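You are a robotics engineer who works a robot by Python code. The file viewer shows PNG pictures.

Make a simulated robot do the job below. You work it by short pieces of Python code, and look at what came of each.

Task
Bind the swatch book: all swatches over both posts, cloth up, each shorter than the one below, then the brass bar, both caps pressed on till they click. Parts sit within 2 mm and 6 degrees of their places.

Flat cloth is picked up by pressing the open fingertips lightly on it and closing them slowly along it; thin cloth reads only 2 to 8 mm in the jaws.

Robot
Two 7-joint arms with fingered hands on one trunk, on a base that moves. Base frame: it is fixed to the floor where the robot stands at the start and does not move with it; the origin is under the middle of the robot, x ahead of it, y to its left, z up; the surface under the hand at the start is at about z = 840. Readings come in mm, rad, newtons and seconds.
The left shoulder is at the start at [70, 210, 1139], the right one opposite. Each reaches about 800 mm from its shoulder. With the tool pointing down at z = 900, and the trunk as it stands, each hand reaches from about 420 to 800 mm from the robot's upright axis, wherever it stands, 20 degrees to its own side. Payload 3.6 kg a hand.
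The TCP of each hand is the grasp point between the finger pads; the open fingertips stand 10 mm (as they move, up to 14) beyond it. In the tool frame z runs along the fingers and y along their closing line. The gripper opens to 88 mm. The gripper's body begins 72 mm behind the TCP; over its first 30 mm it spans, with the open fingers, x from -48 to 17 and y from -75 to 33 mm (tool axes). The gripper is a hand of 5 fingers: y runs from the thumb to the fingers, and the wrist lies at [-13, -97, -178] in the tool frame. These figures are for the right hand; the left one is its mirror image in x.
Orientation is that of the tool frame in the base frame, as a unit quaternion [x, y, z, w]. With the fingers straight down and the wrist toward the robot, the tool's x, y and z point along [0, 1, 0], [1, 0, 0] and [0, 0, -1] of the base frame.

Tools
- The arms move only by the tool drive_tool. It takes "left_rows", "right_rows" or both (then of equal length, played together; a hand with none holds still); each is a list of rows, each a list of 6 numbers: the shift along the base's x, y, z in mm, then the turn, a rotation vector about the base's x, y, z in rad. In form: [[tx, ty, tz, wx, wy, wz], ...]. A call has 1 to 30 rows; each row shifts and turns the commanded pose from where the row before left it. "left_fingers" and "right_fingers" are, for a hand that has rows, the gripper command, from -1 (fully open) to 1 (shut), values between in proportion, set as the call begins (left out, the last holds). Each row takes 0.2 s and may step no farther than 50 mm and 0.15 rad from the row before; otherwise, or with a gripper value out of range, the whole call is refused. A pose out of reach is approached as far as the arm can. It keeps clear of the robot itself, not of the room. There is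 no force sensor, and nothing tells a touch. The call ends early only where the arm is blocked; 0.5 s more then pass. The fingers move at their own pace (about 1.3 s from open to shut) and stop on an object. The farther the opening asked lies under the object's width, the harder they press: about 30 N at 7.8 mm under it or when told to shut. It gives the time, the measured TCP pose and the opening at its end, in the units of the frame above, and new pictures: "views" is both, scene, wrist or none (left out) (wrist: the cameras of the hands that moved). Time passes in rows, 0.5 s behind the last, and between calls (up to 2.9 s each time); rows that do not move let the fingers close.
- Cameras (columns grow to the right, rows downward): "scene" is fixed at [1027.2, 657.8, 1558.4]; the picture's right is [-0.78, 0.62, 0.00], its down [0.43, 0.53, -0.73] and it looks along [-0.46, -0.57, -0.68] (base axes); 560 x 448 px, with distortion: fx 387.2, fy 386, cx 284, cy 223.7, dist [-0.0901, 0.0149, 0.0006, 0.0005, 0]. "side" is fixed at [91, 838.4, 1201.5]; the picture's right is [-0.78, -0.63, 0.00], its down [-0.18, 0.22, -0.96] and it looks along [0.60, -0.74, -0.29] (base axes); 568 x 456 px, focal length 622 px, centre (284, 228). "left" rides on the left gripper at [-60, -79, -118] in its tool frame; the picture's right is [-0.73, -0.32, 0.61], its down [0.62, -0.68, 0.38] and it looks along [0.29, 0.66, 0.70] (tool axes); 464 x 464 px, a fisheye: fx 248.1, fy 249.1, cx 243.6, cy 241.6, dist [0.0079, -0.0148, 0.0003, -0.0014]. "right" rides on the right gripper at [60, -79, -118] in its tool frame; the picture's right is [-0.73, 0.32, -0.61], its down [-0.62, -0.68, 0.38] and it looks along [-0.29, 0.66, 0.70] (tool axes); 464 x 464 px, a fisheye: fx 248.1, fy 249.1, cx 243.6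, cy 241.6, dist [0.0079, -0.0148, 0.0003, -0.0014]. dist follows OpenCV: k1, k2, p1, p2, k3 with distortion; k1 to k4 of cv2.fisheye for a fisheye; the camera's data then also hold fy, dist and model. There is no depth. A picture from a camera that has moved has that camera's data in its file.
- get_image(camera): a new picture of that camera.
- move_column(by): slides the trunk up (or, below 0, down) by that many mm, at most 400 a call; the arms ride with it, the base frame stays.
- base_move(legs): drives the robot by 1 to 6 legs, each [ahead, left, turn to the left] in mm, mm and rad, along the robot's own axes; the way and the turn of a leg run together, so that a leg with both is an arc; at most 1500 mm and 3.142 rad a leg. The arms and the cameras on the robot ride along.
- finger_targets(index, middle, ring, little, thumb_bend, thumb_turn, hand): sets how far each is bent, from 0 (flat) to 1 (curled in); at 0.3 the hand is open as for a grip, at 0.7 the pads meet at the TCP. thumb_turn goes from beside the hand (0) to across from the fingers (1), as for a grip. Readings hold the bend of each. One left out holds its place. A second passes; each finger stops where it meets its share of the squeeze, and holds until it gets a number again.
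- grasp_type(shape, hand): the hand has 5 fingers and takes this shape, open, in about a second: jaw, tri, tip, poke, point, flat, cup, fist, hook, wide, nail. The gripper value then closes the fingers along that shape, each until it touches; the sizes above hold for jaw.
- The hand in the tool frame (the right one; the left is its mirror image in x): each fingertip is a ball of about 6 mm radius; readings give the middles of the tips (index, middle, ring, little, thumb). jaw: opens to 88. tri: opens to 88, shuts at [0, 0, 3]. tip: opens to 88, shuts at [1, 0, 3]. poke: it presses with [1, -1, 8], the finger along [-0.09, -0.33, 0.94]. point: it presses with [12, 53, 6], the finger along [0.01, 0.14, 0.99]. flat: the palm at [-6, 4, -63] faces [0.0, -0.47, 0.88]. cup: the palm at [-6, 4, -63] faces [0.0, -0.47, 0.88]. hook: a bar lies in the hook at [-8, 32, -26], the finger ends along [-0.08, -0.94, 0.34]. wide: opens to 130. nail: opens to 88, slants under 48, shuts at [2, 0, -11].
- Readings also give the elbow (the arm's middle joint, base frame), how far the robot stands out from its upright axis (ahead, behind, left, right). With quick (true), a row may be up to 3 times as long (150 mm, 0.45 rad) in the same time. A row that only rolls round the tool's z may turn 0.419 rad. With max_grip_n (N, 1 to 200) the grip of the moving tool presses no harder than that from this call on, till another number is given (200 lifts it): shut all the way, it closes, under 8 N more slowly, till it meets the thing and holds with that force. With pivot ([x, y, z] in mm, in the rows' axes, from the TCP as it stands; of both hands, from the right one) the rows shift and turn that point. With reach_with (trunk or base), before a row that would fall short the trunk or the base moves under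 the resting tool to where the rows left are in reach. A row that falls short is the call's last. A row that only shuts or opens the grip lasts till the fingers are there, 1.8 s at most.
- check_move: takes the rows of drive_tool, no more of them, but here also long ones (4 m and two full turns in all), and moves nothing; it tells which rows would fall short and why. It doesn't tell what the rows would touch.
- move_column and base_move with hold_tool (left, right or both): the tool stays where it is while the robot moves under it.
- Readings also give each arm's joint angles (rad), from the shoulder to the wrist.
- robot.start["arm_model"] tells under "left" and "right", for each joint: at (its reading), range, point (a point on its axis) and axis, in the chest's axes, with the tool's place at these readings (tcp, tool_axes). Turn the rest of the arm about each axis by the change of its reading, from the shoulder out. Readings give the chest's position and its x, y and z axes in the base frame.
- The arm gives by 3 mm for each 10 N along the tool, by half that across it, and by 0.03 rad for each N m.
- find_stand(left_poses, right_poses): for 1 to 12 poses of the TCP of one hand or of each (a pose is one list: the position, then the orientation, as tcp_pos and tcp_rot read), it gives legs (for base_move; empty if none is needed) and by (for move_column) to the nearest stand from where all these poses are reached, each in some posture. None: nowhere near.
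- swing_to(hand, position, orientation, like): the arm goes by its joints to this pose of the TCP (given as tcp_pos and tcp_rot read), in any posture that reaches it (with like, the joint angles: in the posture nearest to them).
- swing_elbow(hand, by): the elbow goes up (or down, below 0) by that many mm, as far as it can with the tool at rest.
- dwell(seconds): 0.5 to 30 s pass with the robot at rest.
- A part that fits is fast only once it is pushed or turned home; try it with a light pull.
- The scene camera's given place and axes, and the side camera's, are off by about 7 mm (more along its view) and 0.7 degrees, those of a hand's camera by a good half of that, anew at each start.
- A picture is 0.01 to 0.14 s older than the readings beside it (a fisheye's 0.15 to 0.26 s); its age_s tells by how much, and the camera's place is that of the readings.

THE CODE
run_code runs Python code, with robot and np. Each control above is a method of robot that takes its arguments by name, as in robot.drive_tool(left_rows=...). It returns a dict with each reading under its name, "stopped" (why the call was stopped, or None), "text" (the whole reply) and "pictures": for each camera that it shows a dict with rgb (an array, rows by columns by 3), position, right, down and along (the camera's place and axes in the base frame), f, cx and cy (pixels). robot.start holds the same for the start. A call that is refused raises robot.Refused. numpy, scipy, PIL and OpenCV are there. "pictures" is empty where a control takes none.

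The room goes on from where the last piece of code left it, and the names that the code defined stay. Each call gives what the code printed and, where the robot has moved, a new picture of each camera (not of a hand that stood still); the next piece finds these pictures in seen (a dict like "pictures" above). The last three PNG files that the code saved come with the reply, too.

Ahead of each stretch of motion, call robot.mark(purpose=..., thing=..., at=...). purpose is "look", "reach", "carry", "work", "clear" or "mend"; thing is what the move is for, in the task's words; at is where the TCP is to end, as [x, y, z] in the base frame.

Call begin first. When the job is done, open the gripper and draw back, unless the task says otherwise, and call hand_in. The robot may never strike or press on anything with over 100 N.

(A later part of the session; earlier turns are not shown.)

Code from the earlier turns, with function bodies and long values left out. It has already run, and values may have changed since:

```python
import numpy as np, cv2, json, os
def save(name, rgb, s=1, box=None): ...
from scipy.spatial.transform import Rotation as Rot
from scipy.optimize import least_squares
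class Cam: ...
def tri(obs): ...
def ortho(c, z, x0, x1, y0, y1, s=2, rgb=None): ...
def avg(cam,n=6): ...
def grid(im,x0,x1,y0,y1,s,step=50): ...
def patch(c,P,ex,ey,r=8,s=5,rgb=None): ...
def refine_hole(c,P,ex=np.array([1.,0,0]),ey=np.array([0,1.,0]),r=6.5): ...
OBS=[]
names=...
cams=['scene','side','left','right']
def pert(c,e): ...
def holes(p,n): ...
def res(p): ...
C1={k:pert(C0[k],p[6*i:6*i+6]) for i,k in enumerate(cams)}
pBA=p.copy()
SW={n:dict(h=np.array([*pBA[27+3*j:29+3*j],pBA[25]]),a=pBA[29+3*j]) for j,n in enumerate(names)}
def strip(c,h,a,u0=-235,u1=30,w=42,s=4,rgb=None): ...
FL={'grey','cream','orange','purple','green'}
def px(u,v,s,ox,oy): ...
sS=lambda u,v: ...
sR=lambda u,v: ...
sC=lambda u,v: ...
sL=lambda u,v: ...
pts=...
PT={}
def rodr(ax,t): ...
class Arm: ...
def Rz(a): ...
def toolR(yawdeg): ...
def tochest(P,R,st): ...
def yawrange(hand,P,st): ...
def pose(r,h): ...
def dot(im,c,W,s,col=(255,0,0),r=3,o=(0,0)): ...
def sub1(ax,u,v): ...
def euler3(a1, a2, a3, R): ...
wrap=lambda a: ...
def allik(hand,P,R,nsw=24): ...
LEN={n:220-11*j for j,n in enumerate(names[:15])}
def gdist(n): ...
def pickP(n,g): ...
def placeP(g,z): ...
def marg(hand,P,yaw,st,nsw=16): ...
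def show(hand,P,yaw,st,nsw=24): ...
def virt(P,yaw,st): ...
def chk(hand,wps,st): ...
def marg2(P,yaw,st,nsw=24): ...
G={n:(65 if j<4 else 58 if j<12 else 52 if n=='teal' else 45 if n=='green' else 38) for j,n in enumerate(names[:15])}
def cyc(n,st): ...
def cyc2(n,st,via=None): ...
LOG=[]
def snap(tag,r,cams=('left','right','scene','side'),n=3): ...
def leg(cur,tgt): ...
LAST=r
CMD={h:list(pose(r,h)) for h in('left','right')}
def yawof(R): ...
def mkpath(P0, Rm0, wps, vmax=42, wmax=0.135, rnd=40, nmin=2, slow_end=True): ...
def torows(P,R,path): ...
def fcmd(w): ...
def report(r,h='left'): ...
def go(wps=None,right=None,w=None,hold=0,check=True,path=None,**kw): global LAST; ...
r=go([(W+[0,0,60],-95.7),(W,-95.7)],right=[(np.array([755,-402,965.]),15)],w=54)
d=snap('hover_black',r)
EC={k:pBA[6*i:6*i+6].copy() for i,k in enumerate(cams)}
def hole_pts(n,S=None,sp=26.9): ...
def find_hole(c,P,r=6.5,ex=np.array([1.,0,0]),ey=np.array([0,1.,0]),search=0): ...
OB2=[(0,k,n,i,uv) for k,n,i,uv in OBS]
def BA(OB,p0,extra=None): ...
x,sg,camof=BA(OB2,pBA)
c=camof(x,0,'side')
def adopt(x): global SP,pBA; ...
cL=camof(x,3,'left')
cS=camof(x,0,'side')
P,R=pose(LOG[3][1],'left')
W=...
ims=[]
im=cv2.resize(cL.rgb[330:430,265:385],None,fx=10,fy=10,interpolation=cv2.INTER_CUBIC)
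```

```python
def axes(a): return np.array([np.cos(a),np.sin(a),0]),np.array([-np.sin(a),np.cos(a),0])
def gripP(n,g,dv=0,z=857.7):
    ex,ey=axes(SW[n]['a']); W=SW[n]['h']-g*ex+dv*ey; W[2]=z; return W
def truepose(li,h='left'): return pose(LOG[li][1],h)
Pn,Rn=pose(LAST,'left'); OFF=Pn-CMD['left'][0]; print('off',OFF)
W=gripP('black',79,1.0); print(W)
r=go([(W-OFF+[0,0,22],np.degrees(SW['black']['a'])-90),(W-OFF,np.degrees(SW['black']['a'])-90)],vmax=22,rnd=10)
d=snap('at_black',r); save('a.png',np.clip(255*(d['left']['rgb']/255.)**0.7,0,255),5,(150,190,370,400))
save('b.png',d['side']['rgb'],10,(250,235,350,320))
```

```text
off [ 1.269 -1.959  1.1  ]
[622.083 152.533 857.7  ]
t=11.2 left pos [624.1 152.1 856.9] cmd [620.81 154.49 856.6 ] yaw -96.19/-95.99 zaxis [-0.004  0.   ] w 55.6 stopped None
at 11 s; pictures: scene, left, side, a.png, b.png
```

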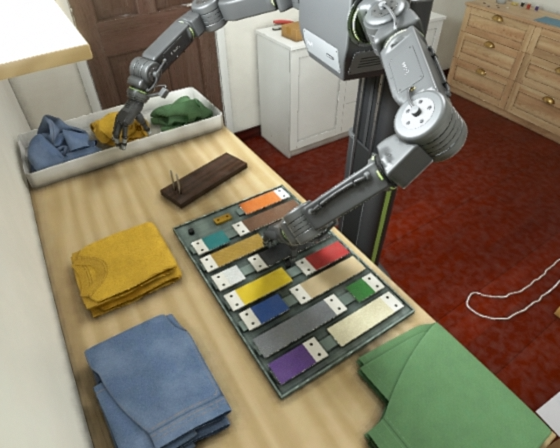

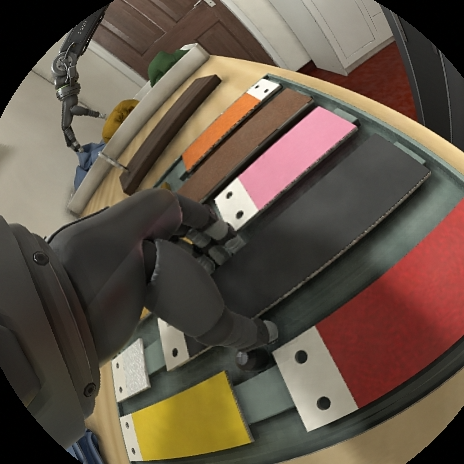

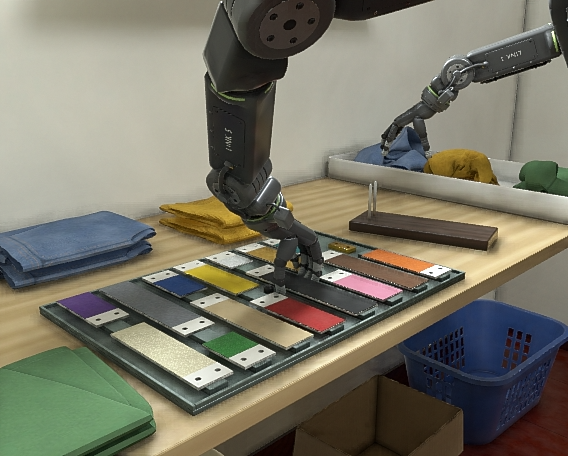

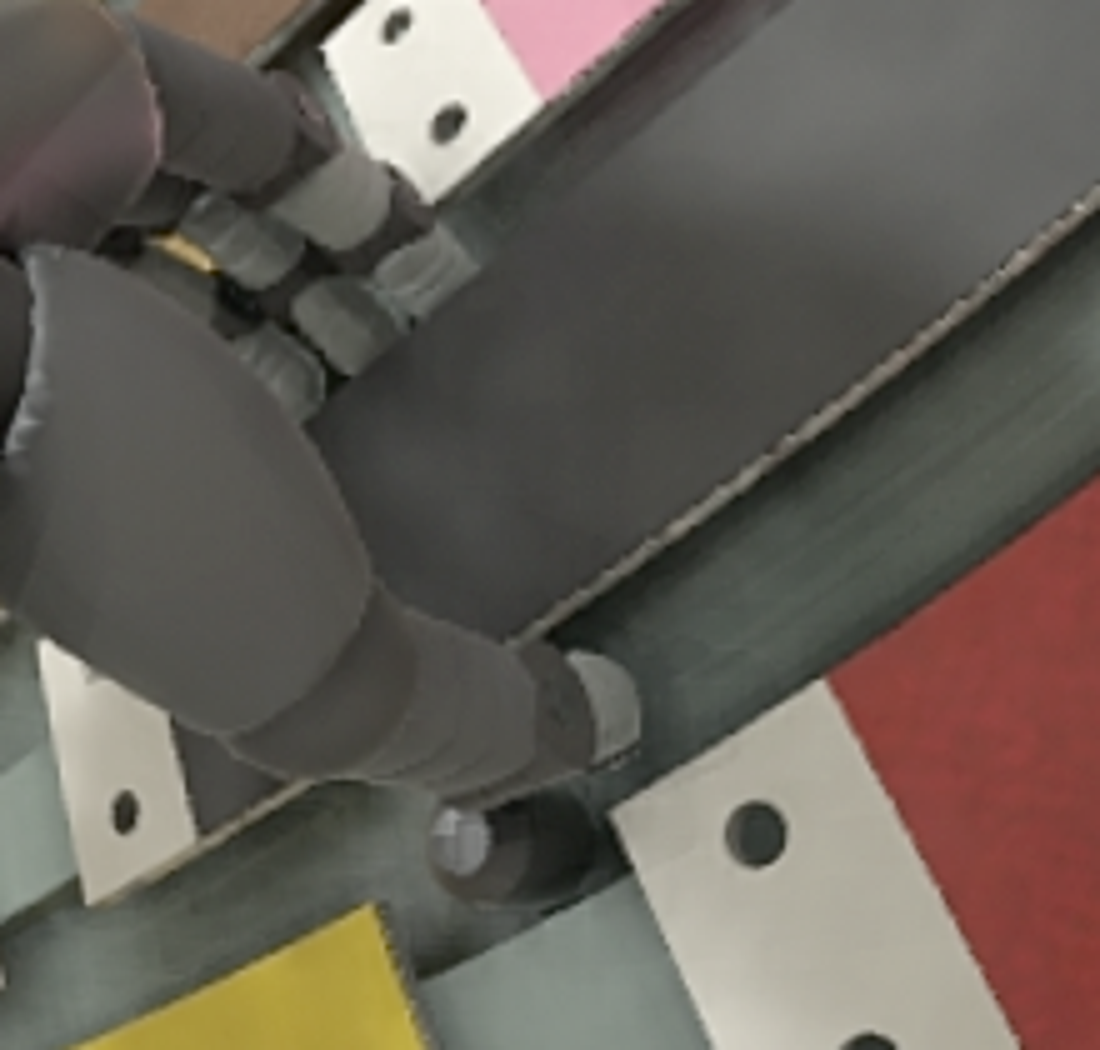

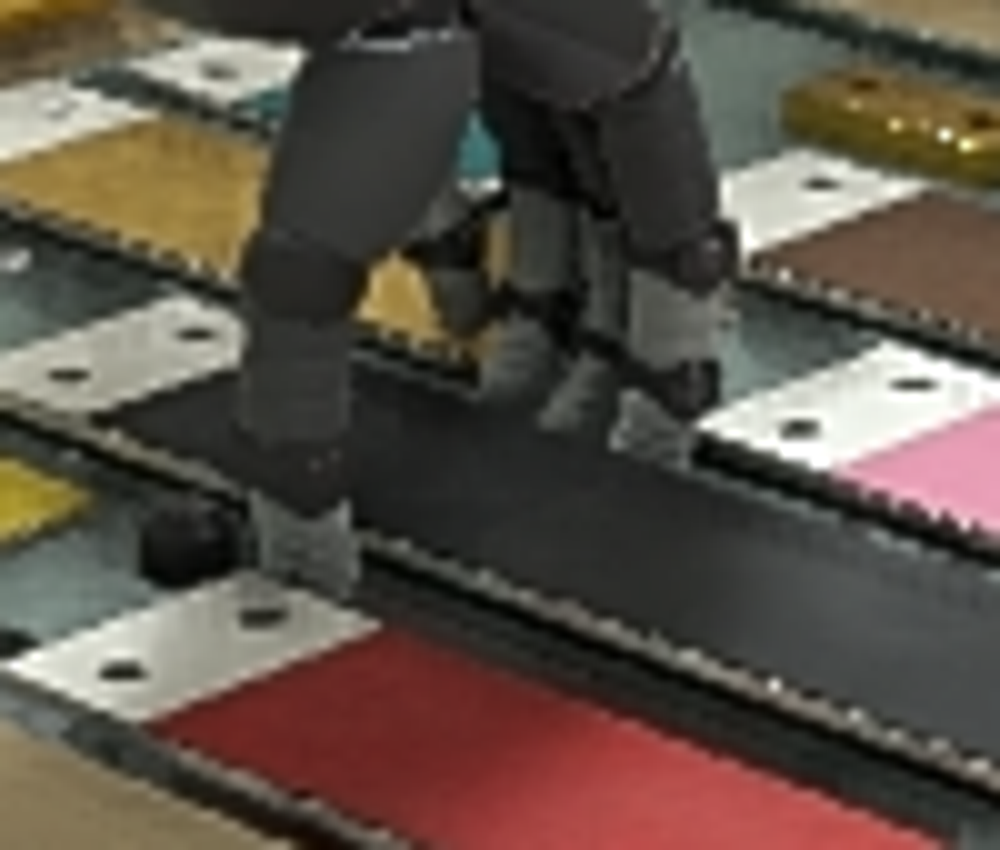

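```python
def addobs(li,k='left',skip=(),search=4):
    c=pert(Cam(LOG[li][2][k]),EC[k]); got=[]
    for n in names[:15]:
        if n in skip: continue
        for i,P in enumerate(hole_pts(n,sp=SP)):
            Q=find_hole(c,P,search=search)
            if Q is not None: OB2.append((li,k,n,i,c.proj(Q))); got.append((n,i,(Q-P)[:2].round(1).tolist()))
    print(LOG[li][0],got)
addobs(4); x,sg,camof=BA(OB2,pBA); adopt(x)
r=go([],w=40,hold=1,check=False,max_grip_n=12); print(r['left_fingertips'],r['left_bend'])
d=snap('grip_black',r); save('a.png',np.clip(255*(d['left']['rgb']/255.)**0.7,0,255),5,(150,190,370,400))
```

```text
at_black [('black', 0, [-0.9, 1.7]), ('yellow', 0, [-2.2, 0.9]), ('yellow', 1, [-2.4, 1.0]), ('orange', 0, [2.6, 4.8]), ('orange', 1, [3.2, 5.1]), ('red', 0, [0.0, 0.7]), ('red', 1, [0.0, 1.2]), ('pink', 0, [0.5, 2.7]), ('pink', 1, [0.6, 3.1]), ('white', 0, [-1.9, 1.5]), ('white', 1, [-1.9, 2.1])]
rms px 0.09344721688783476 189
scene [ -0.714   3.148 -12.31 ] [ 0.209 -0.043 -0.057] +- [1.851 2.004 2.262]
side [ 1.478 -1.535  1.212] [-0.122  0.3    0.153] +- [1.969 2.262 1.903]
left [ 0.896 -0.042 -3.049] [ 0.336 -0.175  0.165] +- [1.407 0.993 1.645]
right [2.652 4.328 4.645] [ 0.269  0.173 -0.068] +- [1.637 1.284 1.798]
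(0, 'left') [-0.508  0.092  0.299] [ 0.353 -0.474  1.345]
(0, 'right') [-0.122 -0.097  0.293] [ 0.242 -0.431 -0.756]
(1, 'left') [0.298 0.324 0.081] [-0.221  0.163  0.758]
(1, 'right') [ 0.122 -0.05  -0.341] [0.058 0.956 0.614]
(2, 'left') [ 0.113 -0.637 -1.723] [ 0.192  0.259 -1.062]
(3, 'left') [ 0.385  0.467 -0.401] [-0.166 -0.877  0.059]
(4, 'left') [-0.489 -0.189  1.355] [ 0.636  1.83  -0.574]
spacing,z,zbar [ 27.174 856.572 854.423] [0.068 2.326 2.34 ]
t=12.7 left pos [624.1 152.1 856.9] cmd [620.81 154.49 856.6 ] yaw -96.19/-95.99 zaxis [-0.002  0.002] w 41.5 stopped None
[[-4.3, 27.3, 2.7], [8.3, 26.5, 3.5], [23.0, 26.5, 0.3], [35.7, 23.1, -9.8], [-0.9, -27.4, 2.1]] [0.51, 0.51, 0.52, 0.56, 0.53, 1.0]
at 13 s; pictures: scene, left, side, a.png
```

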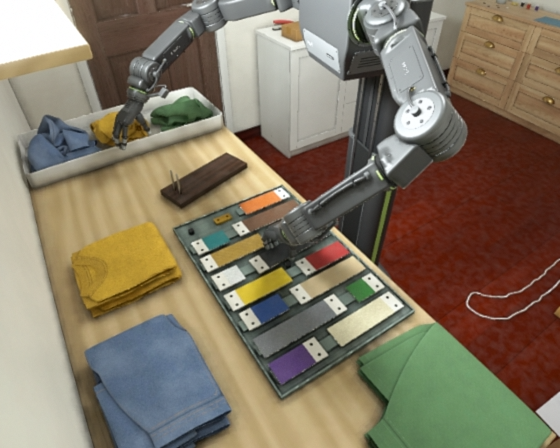

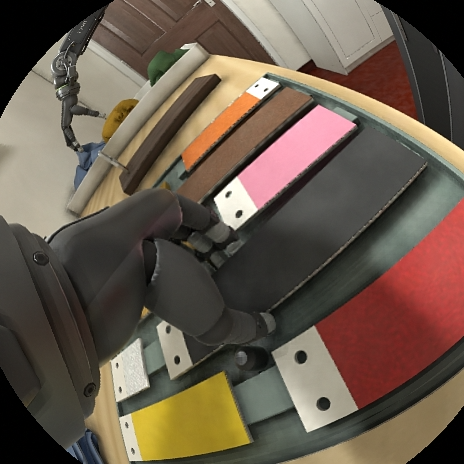

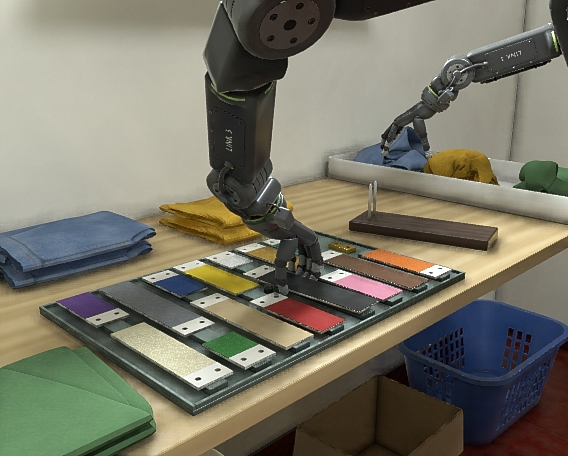

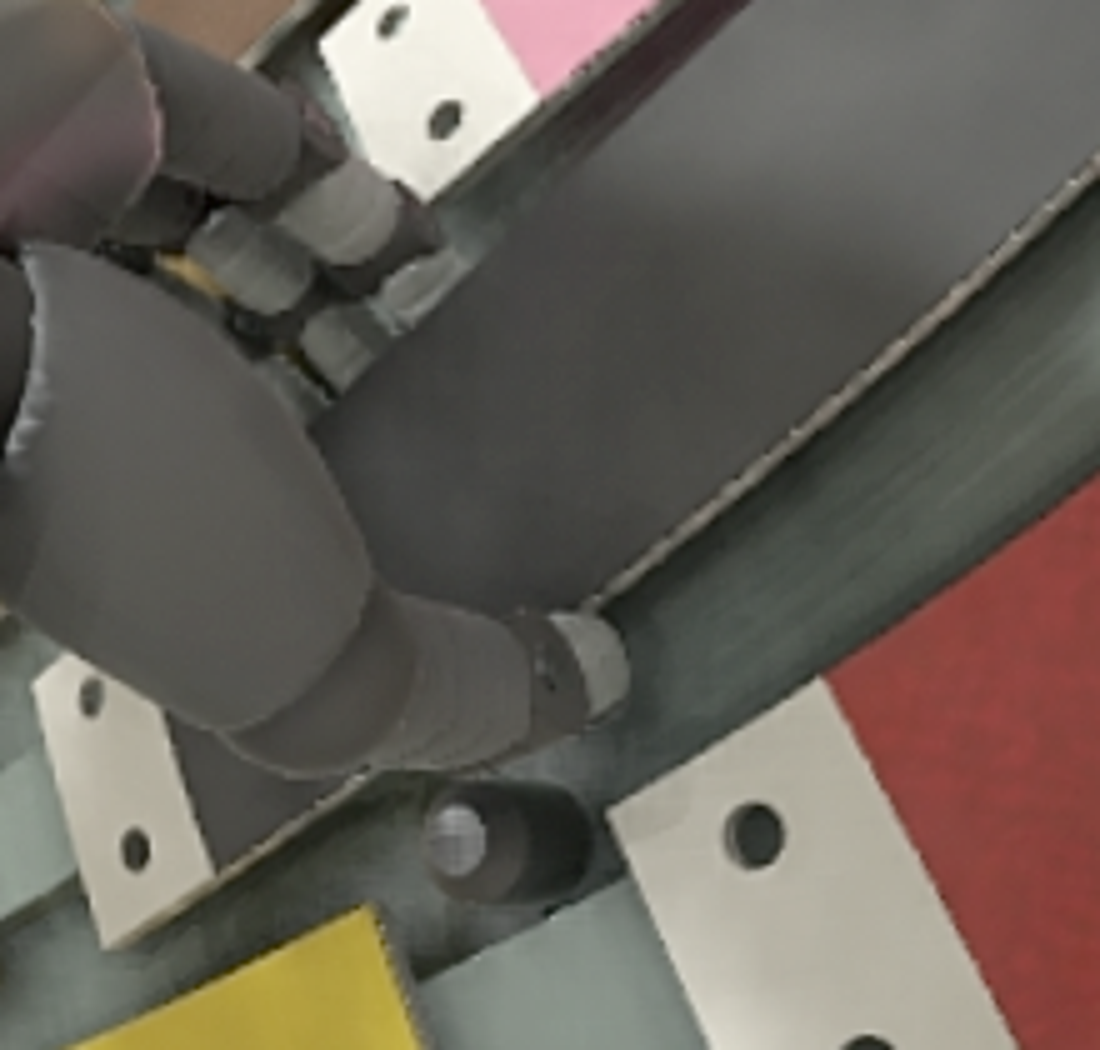

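```python
from scipy.ndimage import map_coordinates, gaussian_filter
from matplotlib.path import Path as MPath
HW=24.35; TH=3.3; HE=14.35; HR=3.45
HANDPOLY=MPath([(0,200),(100,200),(160,183),(185,190),(222,212),(240,228),(250,243),(236,258),(220,276),(228,303),(255,306),(272,309),(280,322),(274,338),(245,348),(205,350),(185,338),(150,316),(140,335),(95,365),(92,425),(0,464)])
def samp(img,uv):
    return np.stack([map_coordinates(img[...,k],[uv[...,1],uv[...,0]],order=1,mode='nearest') for k in range(3)],-1)
def sw_model(L):
    # points on the top face (u along head, v left, origin between the holes), with tangents and a tag
    M=[]
    for u in np.arange(HE-3,-(L-HE)+2,-3.):
        M+=[(u,HW,0,1,0,0),(u,-HW,0,1,0,1)]
    for v in np.arange(-21,21.1,2.):
        M+=[(HE,v,0,0,1,2),(-HE+.1,v,0,0,1,3),(-(L-HE),v,0,0,1,4)]
    return np.array(M,float)
def drawsw(im,c,T,L,s,o=(0,0),col=(255,0,0)):
    R,t=T
    def poly(pts,cl=col):
        uv=(c.proj(np.array(pts)@R.T+t)-np.array(o)+.5)*s-.5
        cv2.polylines(im,[np.round(uv*16).astype(np.int32)],False,cl,1,cv2.LINE_AA,4)
    us=np.linspace(HE,-(L-HE),30); vs=np.linspace(-HW,HW,12)
    for v in(HW,-HW): poly([(u,v,0) for u in us])
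    for u in(HE,-HE,-(L-HE)): poly([(u,v,0) for v in vs])
    for sg in(1,-1): poly([(HR*np.cos(a),sg*SP/2+HR*np.sin(a),0) for a in np.linspace(0,2*np.pi,24)])
def view(c,box,s,fn,Ts=(),pts=(),gam=0.7):
    x0,y0,x1,y1=box; im=cv2.resize(np.ascontiguousarray(c.rgb[y0:y1,x0:x1]),None,fx=s,fy=s,interpolation=cv2.INTER_CUBIC)
    im=np.clip(255*(im/255.)**gam,0,255).astype(np.uint8)
    for T,L in Ts: drawsw(im,c,T,L,s,(x0,y0))
    for W in pts: dot(im,c,np.array(W),s,(0,255,0),3,(x0,y0))
    if fn: save(fn,im)
    return im
def edge_meas(c,T,L,rng,mask=None):
    R,t=T; M=sw_model(L); Pm=M[:,:3].copy(); tg=np.c_[M[:,3:5],np.zeros(len(M))]; tag=M[:,5].astype(int)
    cl=R.T@(c.pos-t)
    # where the side face shows, use its lower rim (silhouette)
    near=((tag==0)&(cl[1]>HW))|((tag==1)&(cl[1]<-HW))|((tag==2)&(cl[0]>HE))|((tag==4)&(cl[0]<-(L-HE)))
    uv=c.proj(Pm@R.T+t); d=c.proj((Pm+tg*.5)@R.T+t)-uv; d/=np.linalg.norm(d,axis=1,keepdims=True); nrm=np.c_[-d[:,1],d[:,0]]
    ok=(uv>4).all(1)&(uv[:,0]<c.rgb.shape[1]-5)&(uv[:,1]<c.rgb.shape[0]-5)
    if c.model=='fisheye': ok&=np.hypot(uv[:,0]-c.cx,uv[:,1]-c.cy)<258
    if mask is not None: ok&=~mask.contains_points(uv)
    img=c.rgb.astype(float); ss=np.arange(-rng-1,rng+1.01,.25)
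    pr=np.mean([samp(img,uv[:,None]+ss[None,:,None]*nrm[:,None]+k*d[:,None]) for k in(-1.5,-.75,0,.75,1.5)],0)
    g=np.linalg.norm(pr[:,4:]-pr[:,:-4],axis=2); s2=ss[2:-2]
    i=g.argmax(1); gm=g.max(1); off=np.array([(lambda w:(w*s2).sum()/max(w.sum(),1e-9))(np.clip(g[k]-.6*gm[k],0,None)*(np.abs(s2-s2[i[k]])<1.3)) for k in range(len(g))])
    ok&=(gm>7)&(i>0)&(i<g.shape[1]-1)
    return Pm[ok],(uv+off[:,None]*nrm)[ok],nrm[ok],tag[ok],near[ok]
def hole_meas(c,T,mask=None,search=0):
    R,t=T; out=[]
    for sg in(1,-1):
        Pm=np.array([0,sg*SP/2,0]); W=R@Pm+t
        if mask is not None and mask.contains_point(c.proj(W)): continue
        Q=find_hole(c,W,6,R[:,0],R[:,1],search)
        if Q is not None: out.append((Pm,c.proj(Q)))
    return out
def updT(T,e): return (T[0]@Rot.from_rotvec(e[3:]).as_matrix(),T[1]+T[0]@e[:3])
def fit_sw(cs,T,L,masks,prior=(20,20,20,.3,.3,.3),rngs=(4,2.5,1.5,1.5),verbose=True,skip=()):
    T0=T
    for rng in rngs:
        E=[edge_meas(c,T,L,rng,m) for c,m in zip(cs,masks)]; Hs=[hole_meas(c,T,m,search=2.5) for c,m in zip(cs,masks)]
        def f(e):
            R,t=updT(T,e); r=[]
            for c,(Pm,uv,nr,tag,near),hs in zip(cs,E,Hs):
                if len(Pm): r.append(((c.proj(Pm@R.T+t)-uv)*nr).sum(1)/np.where(near,1.5,0.35)*~np.isin(tag,skip))
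                for pm,u in hs: r.append((c.proj(R@pm+t)-u)/0.15)
            r.append(np.r_[T0[0].T@(t-T0[1]),Rot.from_matrix(T0[0].T@R).as_rotvec()]/np.array(prior))
            return np.concatenate(r)
        s=least_squares(f,np.zeros(6),loss='cauchy' if rng<3 else 'soft_l1',x_scale=[1,1,1,.01,.01,.01]); T=updT(T,s.x)
    sg=np.sqrt(np.diag(np.linalg.inv(s.jac.T@s.jac)))
    if verbose:
        for c,(Pm,uv,nr,tag,near),hs in zip(cs,E,Hs):
            rr=((c.proj(Pm@T[0].T+T[1])-uv)*nr).sum(1) if len(Pm) else []
            print('  edges',{int(k):(int((tag==k).sum()),round(float(np.median(rr[tag==k])),2)) for k in set(tag)},'holes',[(c.proj(T[0]@pm+T[1])-u).round(2).tolist() for pm,u in hs])
        print('  sigma',sg[:3].round(2),np.degrees(sg[3:]).round(2))
    return T
def desc(T): 
    R,t=T; return 'holes %s yaw %.2f pitch(head up) %.2f roll(left up) %.2f'%(t.round(2),np.degrees(np.arctan2(R[1,0],R[0,0])),np.degrees(np.arcsin(R[2,0])),np.degrees(np.arcsin(R[2,1])))
def lcam(li,k='left'): return pert(Cam(LOG[li][2][k]),EC[k])
LEN={n:220.6-11*j for j,n in enumerate(names[:15])}
c4=lcam(4); T=fit_sw([c4],(Rz(SW['black']['a']),SW['black']['h']),LEN['black'],[HANDPOLY]); print('before',desc(T),SW['black'])
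c5=lcam(5); T=(Rz(SW['black']['a']+0.07),SW['black']['h']+[0,6,0]); T=fit_sw([c5],T,LEN['black'],[HANDPOLY],rngs=(6,4,2.5,1.5,1.5)); print('after',desc(T))
view(c5,(140,120,450,400),4,'a.png',[(T,LEN['black'])])
P,R=pose(LOG[5][1],'left')
print('tips in swatch frame',[(T[0].T@(P+R@np.array(t)-T[1])).round(1) for t in LOG[5][1]['left_fingertips']])
save('b.png',np.concatenate([view(lcam(k,'side'),(250,265,385,325),9,None) for k in (4,5)],0))
```

```text
Traceback (most recent call last):
  File "code21", line 3, in <module>
    from matplotlib.path import Path as MPath
ModuleNotFoundError: No module named 'matplotlib'
at 13 s; pictures: none, as the robot has not moved
```

```python
from scipy.ndimage import map_coordinates, gaussian_filter
class MPath:
    def __init__(s,pts,shape=(600,600)):
        s.m=np.zeros(shape,np.uint8); cv2.fillPoly(s.m,[np.round(np.array(pts)).astype(np.int32)],1)
    def contains_points(s,uv):
        i=np.clip(np.round(np.nan_to_num(uv)).astype(int),0,599); return s.m[i[:,1],i[:,0]]>0
    def contains_point(s,uv): return bool(s.contains_points(np.array([uv]))[0])
HW=24.35; TH=3.3; HE=14.35; HR=3.45
HANDPOLY=MPath([(0,200),(100,200),(160,183),(185,190),(222,212),(240,228),(250,243),(236,258),(220,276),(228,303),(255,306),(272,309),(280,322),(274,338),(245,348),(205,347),(185,336),(150,314),(140,335),(95,365),(92,425),(0,464)])
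def samp(img,uv):
    return np.stack([map_coordinates(img[...,k],[uv[...,1],uv[...,0]],order=1,mode='nearest') for k in range(3)],-1)
def sw_model(L):
    M=[]
    for u in np.arange(HE-3,-(L-HE)+2,-3.):
        M+=[(u,HW,0,1,0,0),(u,-HW,0,1,0,1)]
    for v in np.arange(-21,21.1,2.):
        M+=[(HE,v,0,0,1,2),(-HE+.1,v,0,0,1,3),(-(L-HE),v,0,0,1,4)]
    return np.array(M,float)
def drawsw(im,c,T,L,s,o=(0,0),col=(255,0,0)):
    R,t=T
    def poly(pts,cl=col):
        uv=(c.proj(np.array(pts)@R.T+t)-np.array(o)+.5)*s-.5
        cv2.polylines(im,[np.round(uv*16).astype(np.int32)],False,cl,1,cv2.LINE_AA,4)
    us=np.linspace(HE,-(L-HE),30); vs=np.linspace(-HW,HW,12)
    for v in(HW,-HW): poly([(u,v,0) for u in us])
    for u in(HE,-HE,-(L-HE)): poly([(u,v,0) for v in vs])
    for sg in(1,-1): poly([(HR*np.cos(a),sg*SP/2+HR*np.sin(a),0) for a in np.linspace(0,2*np.pi,24)])
def view(c,box,s,fn,Ts=(),pts=(),gam=0.7):
    x0,y0,x1,y1=box; im=cv2.resize(np.ascontiguousarray(c.rgb[y0:y1,x0:x1]),None,fx=s,fy=s,interpolation=cv2.INTER_CUBIC)
    im=np.clip(255*(im/255.)**gam,0,255).astype(np.uint8)
    for T,L in Ts: drawsw(im,c,T,L,s,(x0,y0))
    for W in pts: dot(im,c,np.array(W),s,(0,255,0),3,(x0,y0))
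    if fn: save(fn,im)
    return im
def edge_meas(c,T,L,rng,mask=None):
    R,t=T; M=sw_model(L); Pm=M[:,:3].copy(); tg=np.c_[M[:,3:5],np.zeros(len(M))]; tag=M[:,5].astype(int)
    cl=R.T@(c.pos-t)
    near=((tag==0)&(cl[1]>HW))|((tag==1)&(cl[1]<-HW))|((tag==2)&(cl[0]>HE))|((tag==4)&(cl[0]<-(L-HE)))
    uv=c.proj(Pm@R.T+t); d=c.proj((Pm+tg*.5)@R.T+t)-uv; d/=np.linalg.norm(d,axis=1,keepdims=True); nrm=np.c_[-d[:,1],d[:,0]]
    ok=(uv>4).all(1)&(uv[:,0]<c.rgb.shape[1]-5)&(uv[:,1]<c.rgb.shape[0]-5)
    if c.model=='fisheye': ok&=np.hypot(uv[:,0]-c.cx,uv[:,1]-c.cy)<258
    if mask is not None: ok&=~mask.contains_points(uv)
    img=c.rgb.astype(float); ss=np.arange(-rng-1,rng+1.01,.25)
    pr=np.mean([samp(img,uv[:,None]+ss[None,:,None]*nrm[:,None]+k*d[:,None]) for k in(-1.5,-.75,0,.75,1.5)],0)
    g=np.linalg.norm(pr[:,4:]-pr[:,:-4],axis=2); s2=ss[2:-2]
    i=g.argmax(1); gm=g.max(1); off=np.array([(lambda w:(w*s2).sum()/max(w.sum(),1e-9))(np.clip(g[k]-.6*gm[k],0,None)*(np.abs(s2-s2[i[k]])<1.3)) for k in range(len(g))])
    ok&=(gm>7)&(i>0)&(i<g.shape[1]-1)
    return Pm[ok],(uv+off[:,None]*nrm)[ok],nrm[ok],tag[ok],near[ok]
def hole_meas(c,T,mask=None,search=0):
    R,t=T; out=[]
    for sg in(1,-1):
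        Pm=np.array([0,sg*SP/2,0]); W=R@Pm+t
        if mask is not None and mask.contains_point(c.proj(W)): continue
        Q=find_hole(c,W,6,R[:,0],R[:,1],search)
        if Q is not None: out.append((Pm,c.proj(Q)))
    return out
def updT(T,e): return (T[0]@Rot.from_rotvec(e[3:]).as_matrix(),T[1]+T[0]@e[:3])
def fit_sw(cs,T,L,masks,prior=(20,20,20,.3,.3,.3),rngs=(4,2.5,1.5,1.5),verbose=True,skip=()):
    T0=T
    for rng in rngs:
        E=[edge_meas(c,T,L,rng,m) for c,m in zip(cs,masks)]; Hs=[hole_meas(c,T,m,search=max(2.5,rng)) for c,m in zip(cs,masks)]
        def f(e):
            R,t=updT(T,e); r=[]
            for c,(Pm,uv,nr,tag,near),hs in zip(cs,E,Hs):
                if len(Pm): r.append(((c.proj(Pm@R.T+t)-uv)*nr).sum(1)/np.where(near,1.5,0.35)*~np.isin(tag,skip))
                for pm,u in hs: r.append((c.proj(R@pm+t)-u)/0.15)
            r.append(np.r_[T0[0].T@(t-T0[1]),Rot.from_matrix(T0[0].T@R).as_rotvec()]/np.array(prior))
            return np.concatenate(r)
        s=least_squares(f,np.zeros(6),loss='cauchy' if rng<3 else 'soft_l1',x_scale=[1,1,1,.01,.01,.01]); T=updT(T,s.x)
    sg=np.sqrt(np.diag(np.linalg.inv(s.jac.T@s.jac)))
    if verbose:
        for c,(Pm,uv,nr,tag,near),hs in zip(cs,E,Hs):
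            rr=((c.proj(Pm@T[0].T+T[1])-uv)*nr).sum(1) if len(Pm) else []
            print('  edges',{int(k):(int((tag==k).sum()),round(float(np.median(rr[tag==k])),2)) for k in set(tag)},'holes',[(c.proj(T[0]@pm+T[1])-u).round(2).tolist() for pm,u in hs])
        print('  sigma',sg[:3].round(2),np.degrees(sg[3:]).round(2))
    return T
def desc(T): 
    R,t=T; return 'holes %s yaw %.2f pitch(head up) %.2f roll(left up) %.2f'%(t.round(2),np.degrees(np.arctan2(R[1,0],R[0,0])),np.degrees(np.arcsin(R[2,0])),np.degrees(np.arcsin(R[2,1])))
def lcam(li,k='left'): return pert(Cam(LOG[li][2][k]),EC[k])
LEN={n:220.6-11*j for j,n in enumerate(names[:15])}
c4=lcam(4); T=fit_sw([c4],(Rz(SW['black']['a']),SW['black']['h']),LEN['black'],[HANDPOLY]); print('before',desc(T),SW['black'])
c5=lcam(5); T=(Rz(SW['black']['a']+0.07),SW['black']['h']+[0,6,0]); T=fit_sw([c5],T,LEN['black'],[HANDPOLY],rngs=(6,4,2.5,1.5,1.5)); print('after',desc(T))
view(c5,(140,120,450,400),4,'a.png',[(T,LEN['black'])])
P,R=pose(LOG[5][1],'left')
print('tips in swatch frame',[(T[0].T@(P+R@np.array(t)-T[1])).round(1) for t in LOG[5][1]['left_fingertips']])
save('b.png',np.concatenate([view(lcam(k,'side'),(250,265,385,325),9,None) for k in (4,5)],0))
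```

```text
edges {0: (55, 0.12), 1: (30, 0.0), 2: (22, 0.1), 3: (8, -0.07), 4: (20, -0.12)} holes [[0.29, 1.27]]
  sigma [0.23 0.29 0.2 ] [0.23 0.16 0.15]
before holes [699.92 145.35 856.95] yaw -6.03 pitch(head up) -0.46 roll(left up) 0.11 {'h': array([701.054, 142.94 , 856.572]), 'a': np.float64(-0.10525661285352617)}
  edges {0: (57, 0.12), 1: (33, -0.01), 2: (22, -0.01), 3: (12, 0.01), 4: (15, -0.04)} holes [[0.3, 0.73]]
  sigma [0.18 0.22 0.17] [0.2  0.13 0.12]
after holes [701.52 150.69 856.96] yaw -3.23 pitch(head up) -1.40 roll(left up) -2.85
tips in swatch frame [array([-83. , -29.7,  -6.3]), array([-70.4, -29.5,  -6.8]), array([-55.7, -30.5,  -3.3]), array([-43.1, -28.3,   7.2]), array([-76.8,  24.6,  -2.8])]
at 13 s; pictures: a.png, b.png
```

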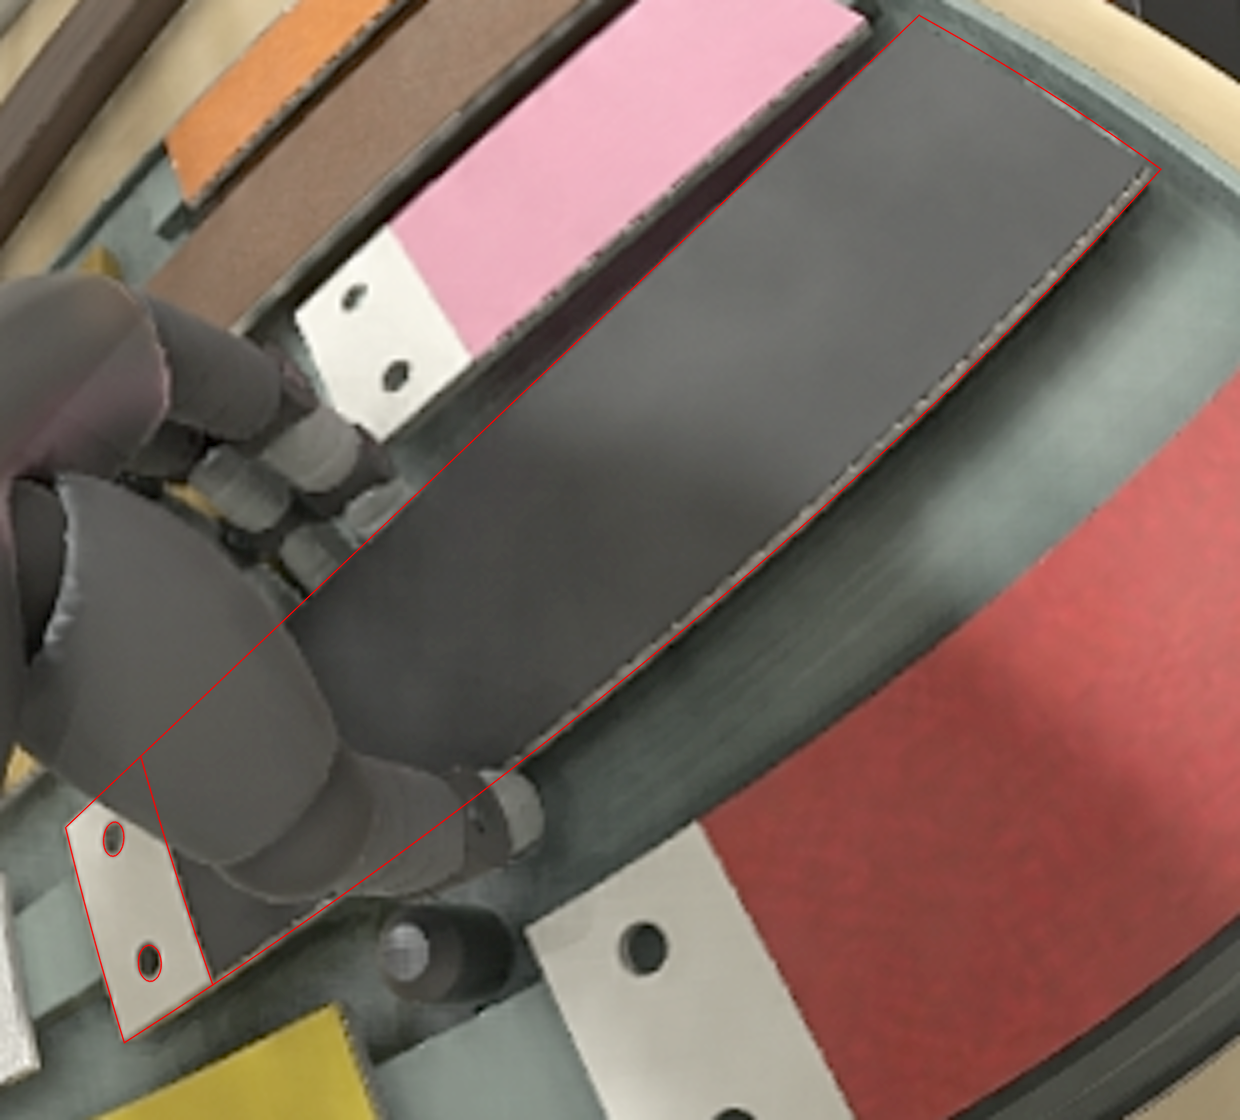

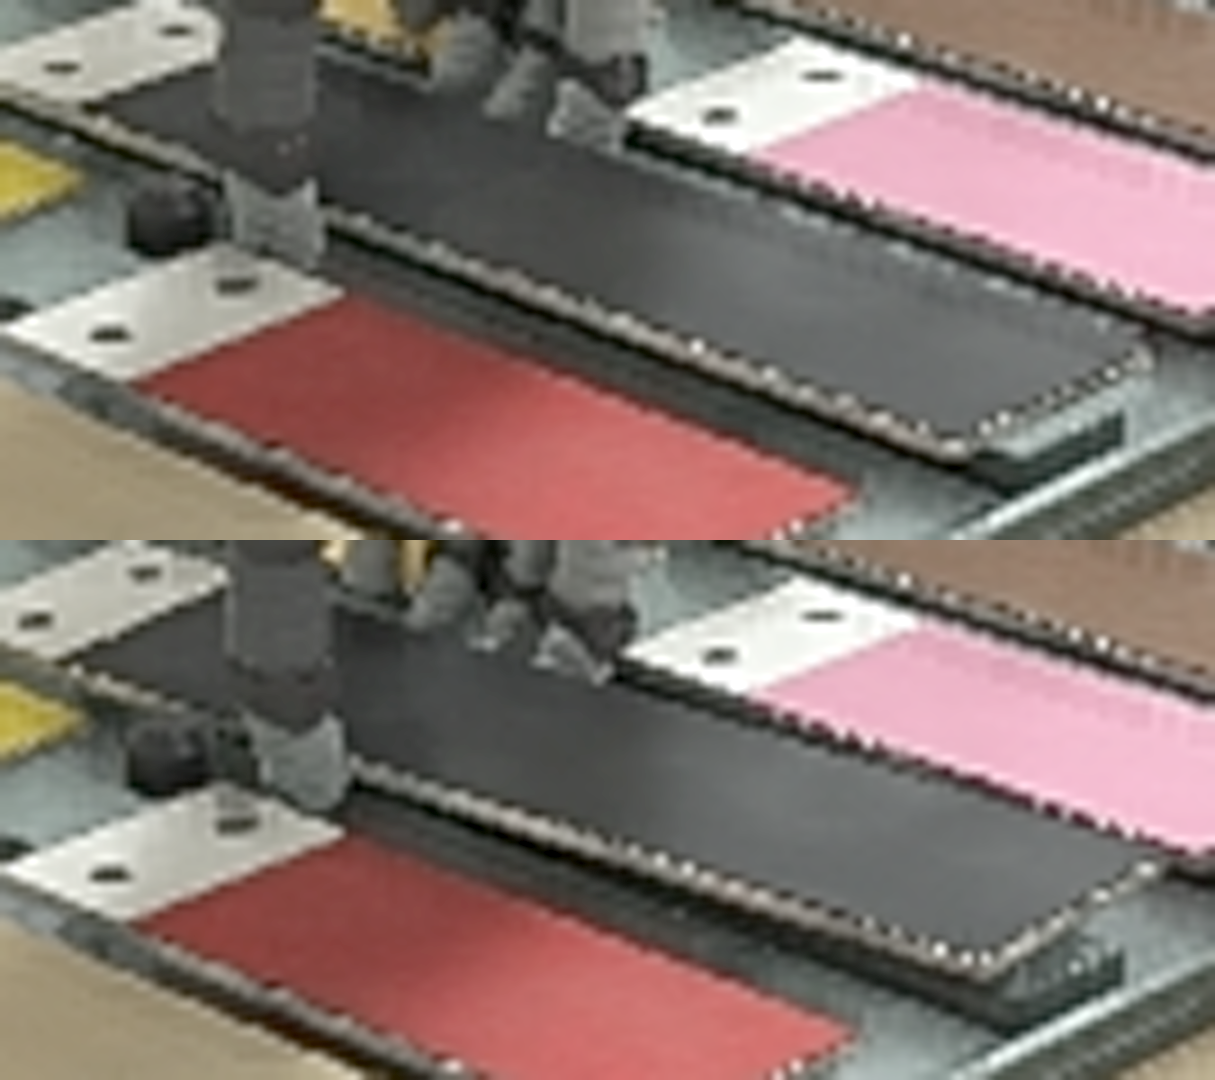

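```python
def edge_meas(c,T,L,rng,mask=None):
    R,t=T; M=sw_model(L); Pm=M[:,:3].copy(); tg=np.c_[M[:,3:5],np.zeros(len(M))]; tag=M[:,5].astype(int)
    cl=R.T@(c.pos-t)
    near=((tag==0)&(cl[1]>HW))|((tag==1)&(cl[1]<-HW))|((tag==2)&(cl[0]>HE))|((tag==4)&(cl[0]<-(L-HE)))
    out=np.array([[0,1,0],[0,-1,0],[1,0,0],[1,0,0],[-1,0,0]],float)[tag]
    uv=c.proj(Pm@R.T+t); d=c.proj((Pm+tg*.5)@R.T+t)-uv; d/=np.linalg.norm(d,axis=1,keepdims=True); nrm=np.c_[-d[:,1],d[:,0]]
    nrm*=np.sign(((c.proj((Pm+out*.5)@R.T+t)-uv)*nrm).sum(1))[:,None]
    ok=(uv>4).all(1)&(uv[:,0]<c.rgb.shape[1]-5)&(uv[:,1]<c.rgb.shape[0]-5)
    if c.model=='fisheye': ok&=np.hypot(uv[:,0]-c.cx,uv[:,1]-c.cy)<258
    if mask is not None: ok&=~mask.contains_points(uv)&~mask.contains_points(uv-3*nrm)&~mask.contains_points(uv+3*nrm)
    img=c.rgb.astype(float); ss=np.arange(-rng-1,rng+1.01,.25)
    pr=np.mean([samp(img,uv[:,None]+ss[None,:,None]*nrm[:,None]+k*d[:,None]) for k in(-2,-1,0,1,2)],0)
    g=np.linalg.norm(pr[:,4:]-pr[:,:-4],axis=2); s2=ss[2:-2]
    off=np.zeros(len(g))
    for k in np.where(ok)[0]:
        gk=g[k]; i=gk.argmax()
        if near[k]:
            pk=[j for j in range(1,len(gk)-1) if gk[j]>=gk[j-1] and gk[j]>=gk[j+1] and gk[j]>max(.45*gk.max(),7)]
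            if pk: i=pk[0]
        if gk[i]<7 or i==0 or i==len(gk)-1: ok[k]=False; continue
        w=np.clip(gk-.6*gk[i],0,None)*(np.abs(s2-s2[i])<(.8 if near[k] else 1.3)); off[k]=(w*s2).sum()/w.sum()
    return Pm[ok],(uv+off[:,None]*nrm)[ok],nrm[ok],tag[ok],near[ok]
def fit_sw(cs,T,L,masks,prior=(20,20,20,.3,.3,.3),rngs=(4,2.5,1.5,1.5),verbose=True,skip=(),snear=1.2):
    T0=T
    for rng in rngs:
        E=[edge_meas(c,T,L,rng,m) for c,m in zip(cs,masks)]; Hs=[hole_meas(c,T,m,search=max(2.5,rng)) for c,m in zip(cs,masks)]
        def f(e):
            R,t=updT(T,e); r=[]
            for c,(Pm,uv,nr,tag,near),hs in zip(cs,E,Hs):
                if len(Pm): r.append(((c.proj(Pm@R.T+t)-uv)*nr).sum(1)/np.where(near,snear,0.35)*~np.isin(tag,skip))
                for pm,u in hs: r.append((c.proj(R@pm+t)-u)/0.15)
            r.append(np.r_[T0[0].T@(t-T0[1]),Rot.from_matrix(T0[0].T@R).as_rotvec()]/np.array(prior))
            return np.concatenate(r)
        s=least_squares(f,np.zeros(6),loss='cauchy' if rng<2 else 'soft_l1',x_scale=[1,1,1,.01,.01,.01]); T=updT(T,s.x)
    sg=np.sqrt(np.diag(np.linalg.pinv(s.jac.T@s.jac)))
    if verbose:
        for c,(Pm,uv,nr,tag,near),hs in zip(cs,E,Hs):
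            rr=((c.proj(Pm@T[0].T+T[1])-uv)*nr).sum(1) if len(Pm) else []
            print('  edges',{int(k):(int((tag==k).sum()),round(float(np.median(rr[tag==k])),2)) for k in set(tag)},'holes',[(c.proj(T[0]@pm+T[1])-u).round(2).tolist() for pm,u in hs])
        print('  sigma',sg[:3].round(2),np.degrees(sg[3:]).round(2))
    return T
for li in (3,4):
    cc=camof(x,li,'left')
    for n in ['black','pink','yellow','red']:
        T=fit_sw([cc],(Rz(SW[n]['a']),SW[n]['h']),LEN[n],[HANDPOLY]); print(li,n,desc(T),SW[n]['h'],round(np.degrees(SW[n]['a']),2))
T=(Rz(SW['black']['a']+0.07),SW['black']['h']+[0,6,0]); T=fit_sw([c5],T,LEN['black'],[HANDPOLY],rngs=(6,4,2.5,1.5,1.5)); print('after',desc(T))
view(c5,(140,120,450,400),4,'a.png',[(T,LEN['black'])])
print('tips in swatch frame',[(T[0].T@(P+R@np.array(t)-T[1])).round(1) for t in LOG[5][1]['left_fingertips']])
```

```text
edges {0: (72, 0.3), 1: (44, 0.03), 2: (14, 0.03), 3: (6, -0.07), 4: (19, 0.01)} holes [[-0.05, 0.01]]
  sigma [0.24 0.19 0.33] [0.33 0.27 0.15]
3 black holes [700.88 143.09 856.68] yaw -5.73 pitch(head up) -0.20 roll(left up) 1.23 [701.054 142.94  856.572] -6.03
  edges {0: (39, -0.01), 1: (39, 0.03), 2: (22, 0.14), 3: (22, -0.32), 4: (22, -0.01)} holes [[-0.09, 0.07], [0.01, 0.01]]
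  sigma [0.09 0.24 0.29] [0.29 0.24 0.2 ]
3 pink holes [599.37  88.45 856.46] yaw -5.82 pitch(head up) -0.33 roll(left up) 0.32 [599.327  88.643 856.572] -5.52
  edges {0: (50, 0.02), 1: (50, 0.02), 2: (22, 0.13), 3: (22, -0.23), 4: (22, -0.31)} holes [[-0.03, -0.0], [-0.11, 0.22]]
  sigma [0.3  0.07 0.23] [0.42 0.14 0.05]
3 yellow holes [807.57 201.42 856.01] yaw -5.55 pitch(head up) 0.47 roll(left up) 0.09 [806.604 201.312 856.572] -5.75
  edges {0: (32, 0.02), 1: (43, 0.01), 2: (22, 0.04), 3: (22, -0.04), 4: (1, -1.26)} holes [[-0.09, -0.08], [0.03, 0.24]]
  sigma [0.09 0.06 0.27] [0.65 0.28 0.06]
3 red holes [618.69 224.58 854.98] yaw -5.65 pitch(head up) -0.22 roll(left up) -0.51 [618.184 224.622 856.572] -5.53
  edges {0: (53, 0.17), 1: (30, 0.04), 2: (21, 0.01), 3: (6, -0.07), 4: (22, 0.0)} holes [[0.04, -0.03]]
  sigma [0.21 0.16 0.2 ] [0.2  0.16 0.12]
4 black holes [700.75 143.14 856.76] yaw -5.74 pitch(head up) -0.07 roll(left up) 0.59 [701.054 142.94  856.572] -6.03
  edges {0: (36, -0.06), 1: (39, -0.03), 2: (4, 0.24), 3: (22, -0.1), 4: (22, 0.02)} holes [[-0.38, 0.03], [-0.1, 0.01]]
  sigma [0.07 0.28 0.25] [0.19 0.16 0.18]
4 pink holes [599.43  88.78 856.85] yaw -5.75 pitch(head up) -0.13 roll(left up) 0.43 [599.327  88.643 856.572] -5.52
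  edges {0: (30, 0.0), 1: (50, 0.03), 2: (22, 0.13), 3: (22, -0.25), 4: (22, -0.27)} holes [[0.0, 0.19], [0.02, 0.58]]
  sigma [0.27 0.1  0.15] [0.31 0.08 0.06]
4 yellow holes [807.66 201.36 856.08] yaw -5.57 pitch(head up) 0.22 roll(left up) 0.27 [806.604 201.312 856.572] -5.75
  edges {0: (27, -0.01), 1: (42, 0.0), 2: (22, 0.06), 3: (22, -0.06)} holes [[-0.08, -0.06], [0.02, 0.31]]
  sigma [0.06 0.04 0.14] [0.33 0.15 0.06]
4 red holes [618.6  224.59 855.53] yaw -5.65 pitch(head up) -0.15 roll(left up) -0.23 [618.184 224.622 856.572] -5.53
  edges {0: (55, 0.02), 1: (33, 0.01), 2: (22, 0.11), 3: (10, -0.18), 4: (21, -0.01)} holes [[-0.02, 0.04]]
  sigma [0.21 0.16 0.2 ] [0.18 0.14 0.11]
after holes [700.9  150.54 857.36] yaw -2.61 pitch(head up) -0.77 roll(left up) -1.26
tips in swatch frame [array([-82.7, -28.8,  -5. ]), array([-70.1, -28.8,  -5.6]), array([-55.5, -29.8,  -2.3]), array([-42.7, -27.4,   8. ]), array([-75.9,  25.5,  -3. ])]
at 13 s; pictures: a.png
```

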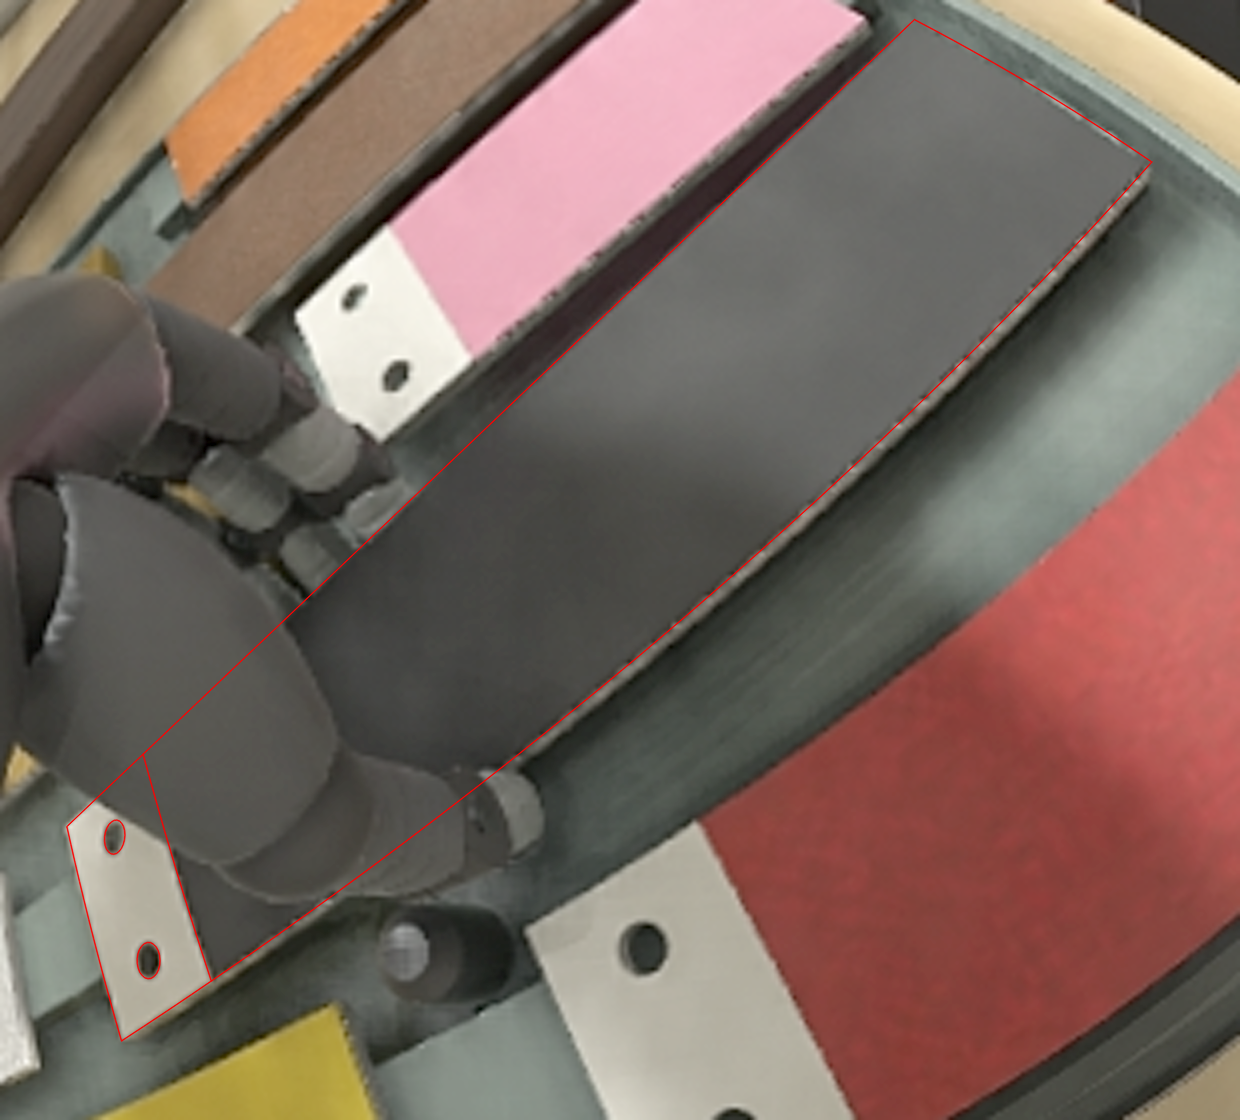

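```python
def inhand(li,T):
    P,R=pose(LOG[li][1],'left'); return (R.T@T[0],R.T@(T[1]-P))
IH=inhand(5,T); print(IH)
CS={'scene':lcam(0,'scene'),'side':lcam(0,'side'),'left':camof(x,0,'left'),'right':camof(x,0,'right')}
m={id(C1[k]):CS[k] for k in C1}
for n,o in pts.items():
    PT[n]=tri([(m[id(c)],uv) for c,uv in o]); print(n,PT[n])
cR=lcam(3,'right'); print(cR.pos)
view(cR,(5,95,115,215),10,'a.png',pts=[PT[k] for k in('Ltop','Rtop','Lbase','Rbase','bFL','bFR')])
view(lcam(4),(85,60,235,205),8,'b.png',pts=[PT[k] for k in('Ltop','Rtop','Lbase','Rbase','bFL','bFR','bNL','bNR')])
```

```text
(array([[ 0.998, -0.063,  0.01 ],
       [-0.062, -0.998, -0.025],
       [ 0.012,  0.024, -1.   ]]), array([76.524, -6.725, -0.612]))
Ltop [ 723.122 -207.909  934.413]
Lbase [ 724.307 -209.211  861.19 ]
Rtop [ 728.479 -234.618  934.166]
Rbase [ 729.706 -237.095  861.484]
bFL [ 745.077 -168.039  859.005]
bFR [ 760.941 -264.068  860.235]
bFLb [ 745.605 -169.48   842.532]
cap1 [772.713 -57.313 852.514]
cap2 [644.755 193.003 855.654]
trayFR [ 804.374 -100.526  850.082]
trayNL [511.628 467.494 848.653]
bNL [ 480.77  -219.241  858.258]
bNR [ 499.933 -315.174  857.798]
[ 662.878 -371.721 1077.725]
at 13 s; pictures: a.png, b.png
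```

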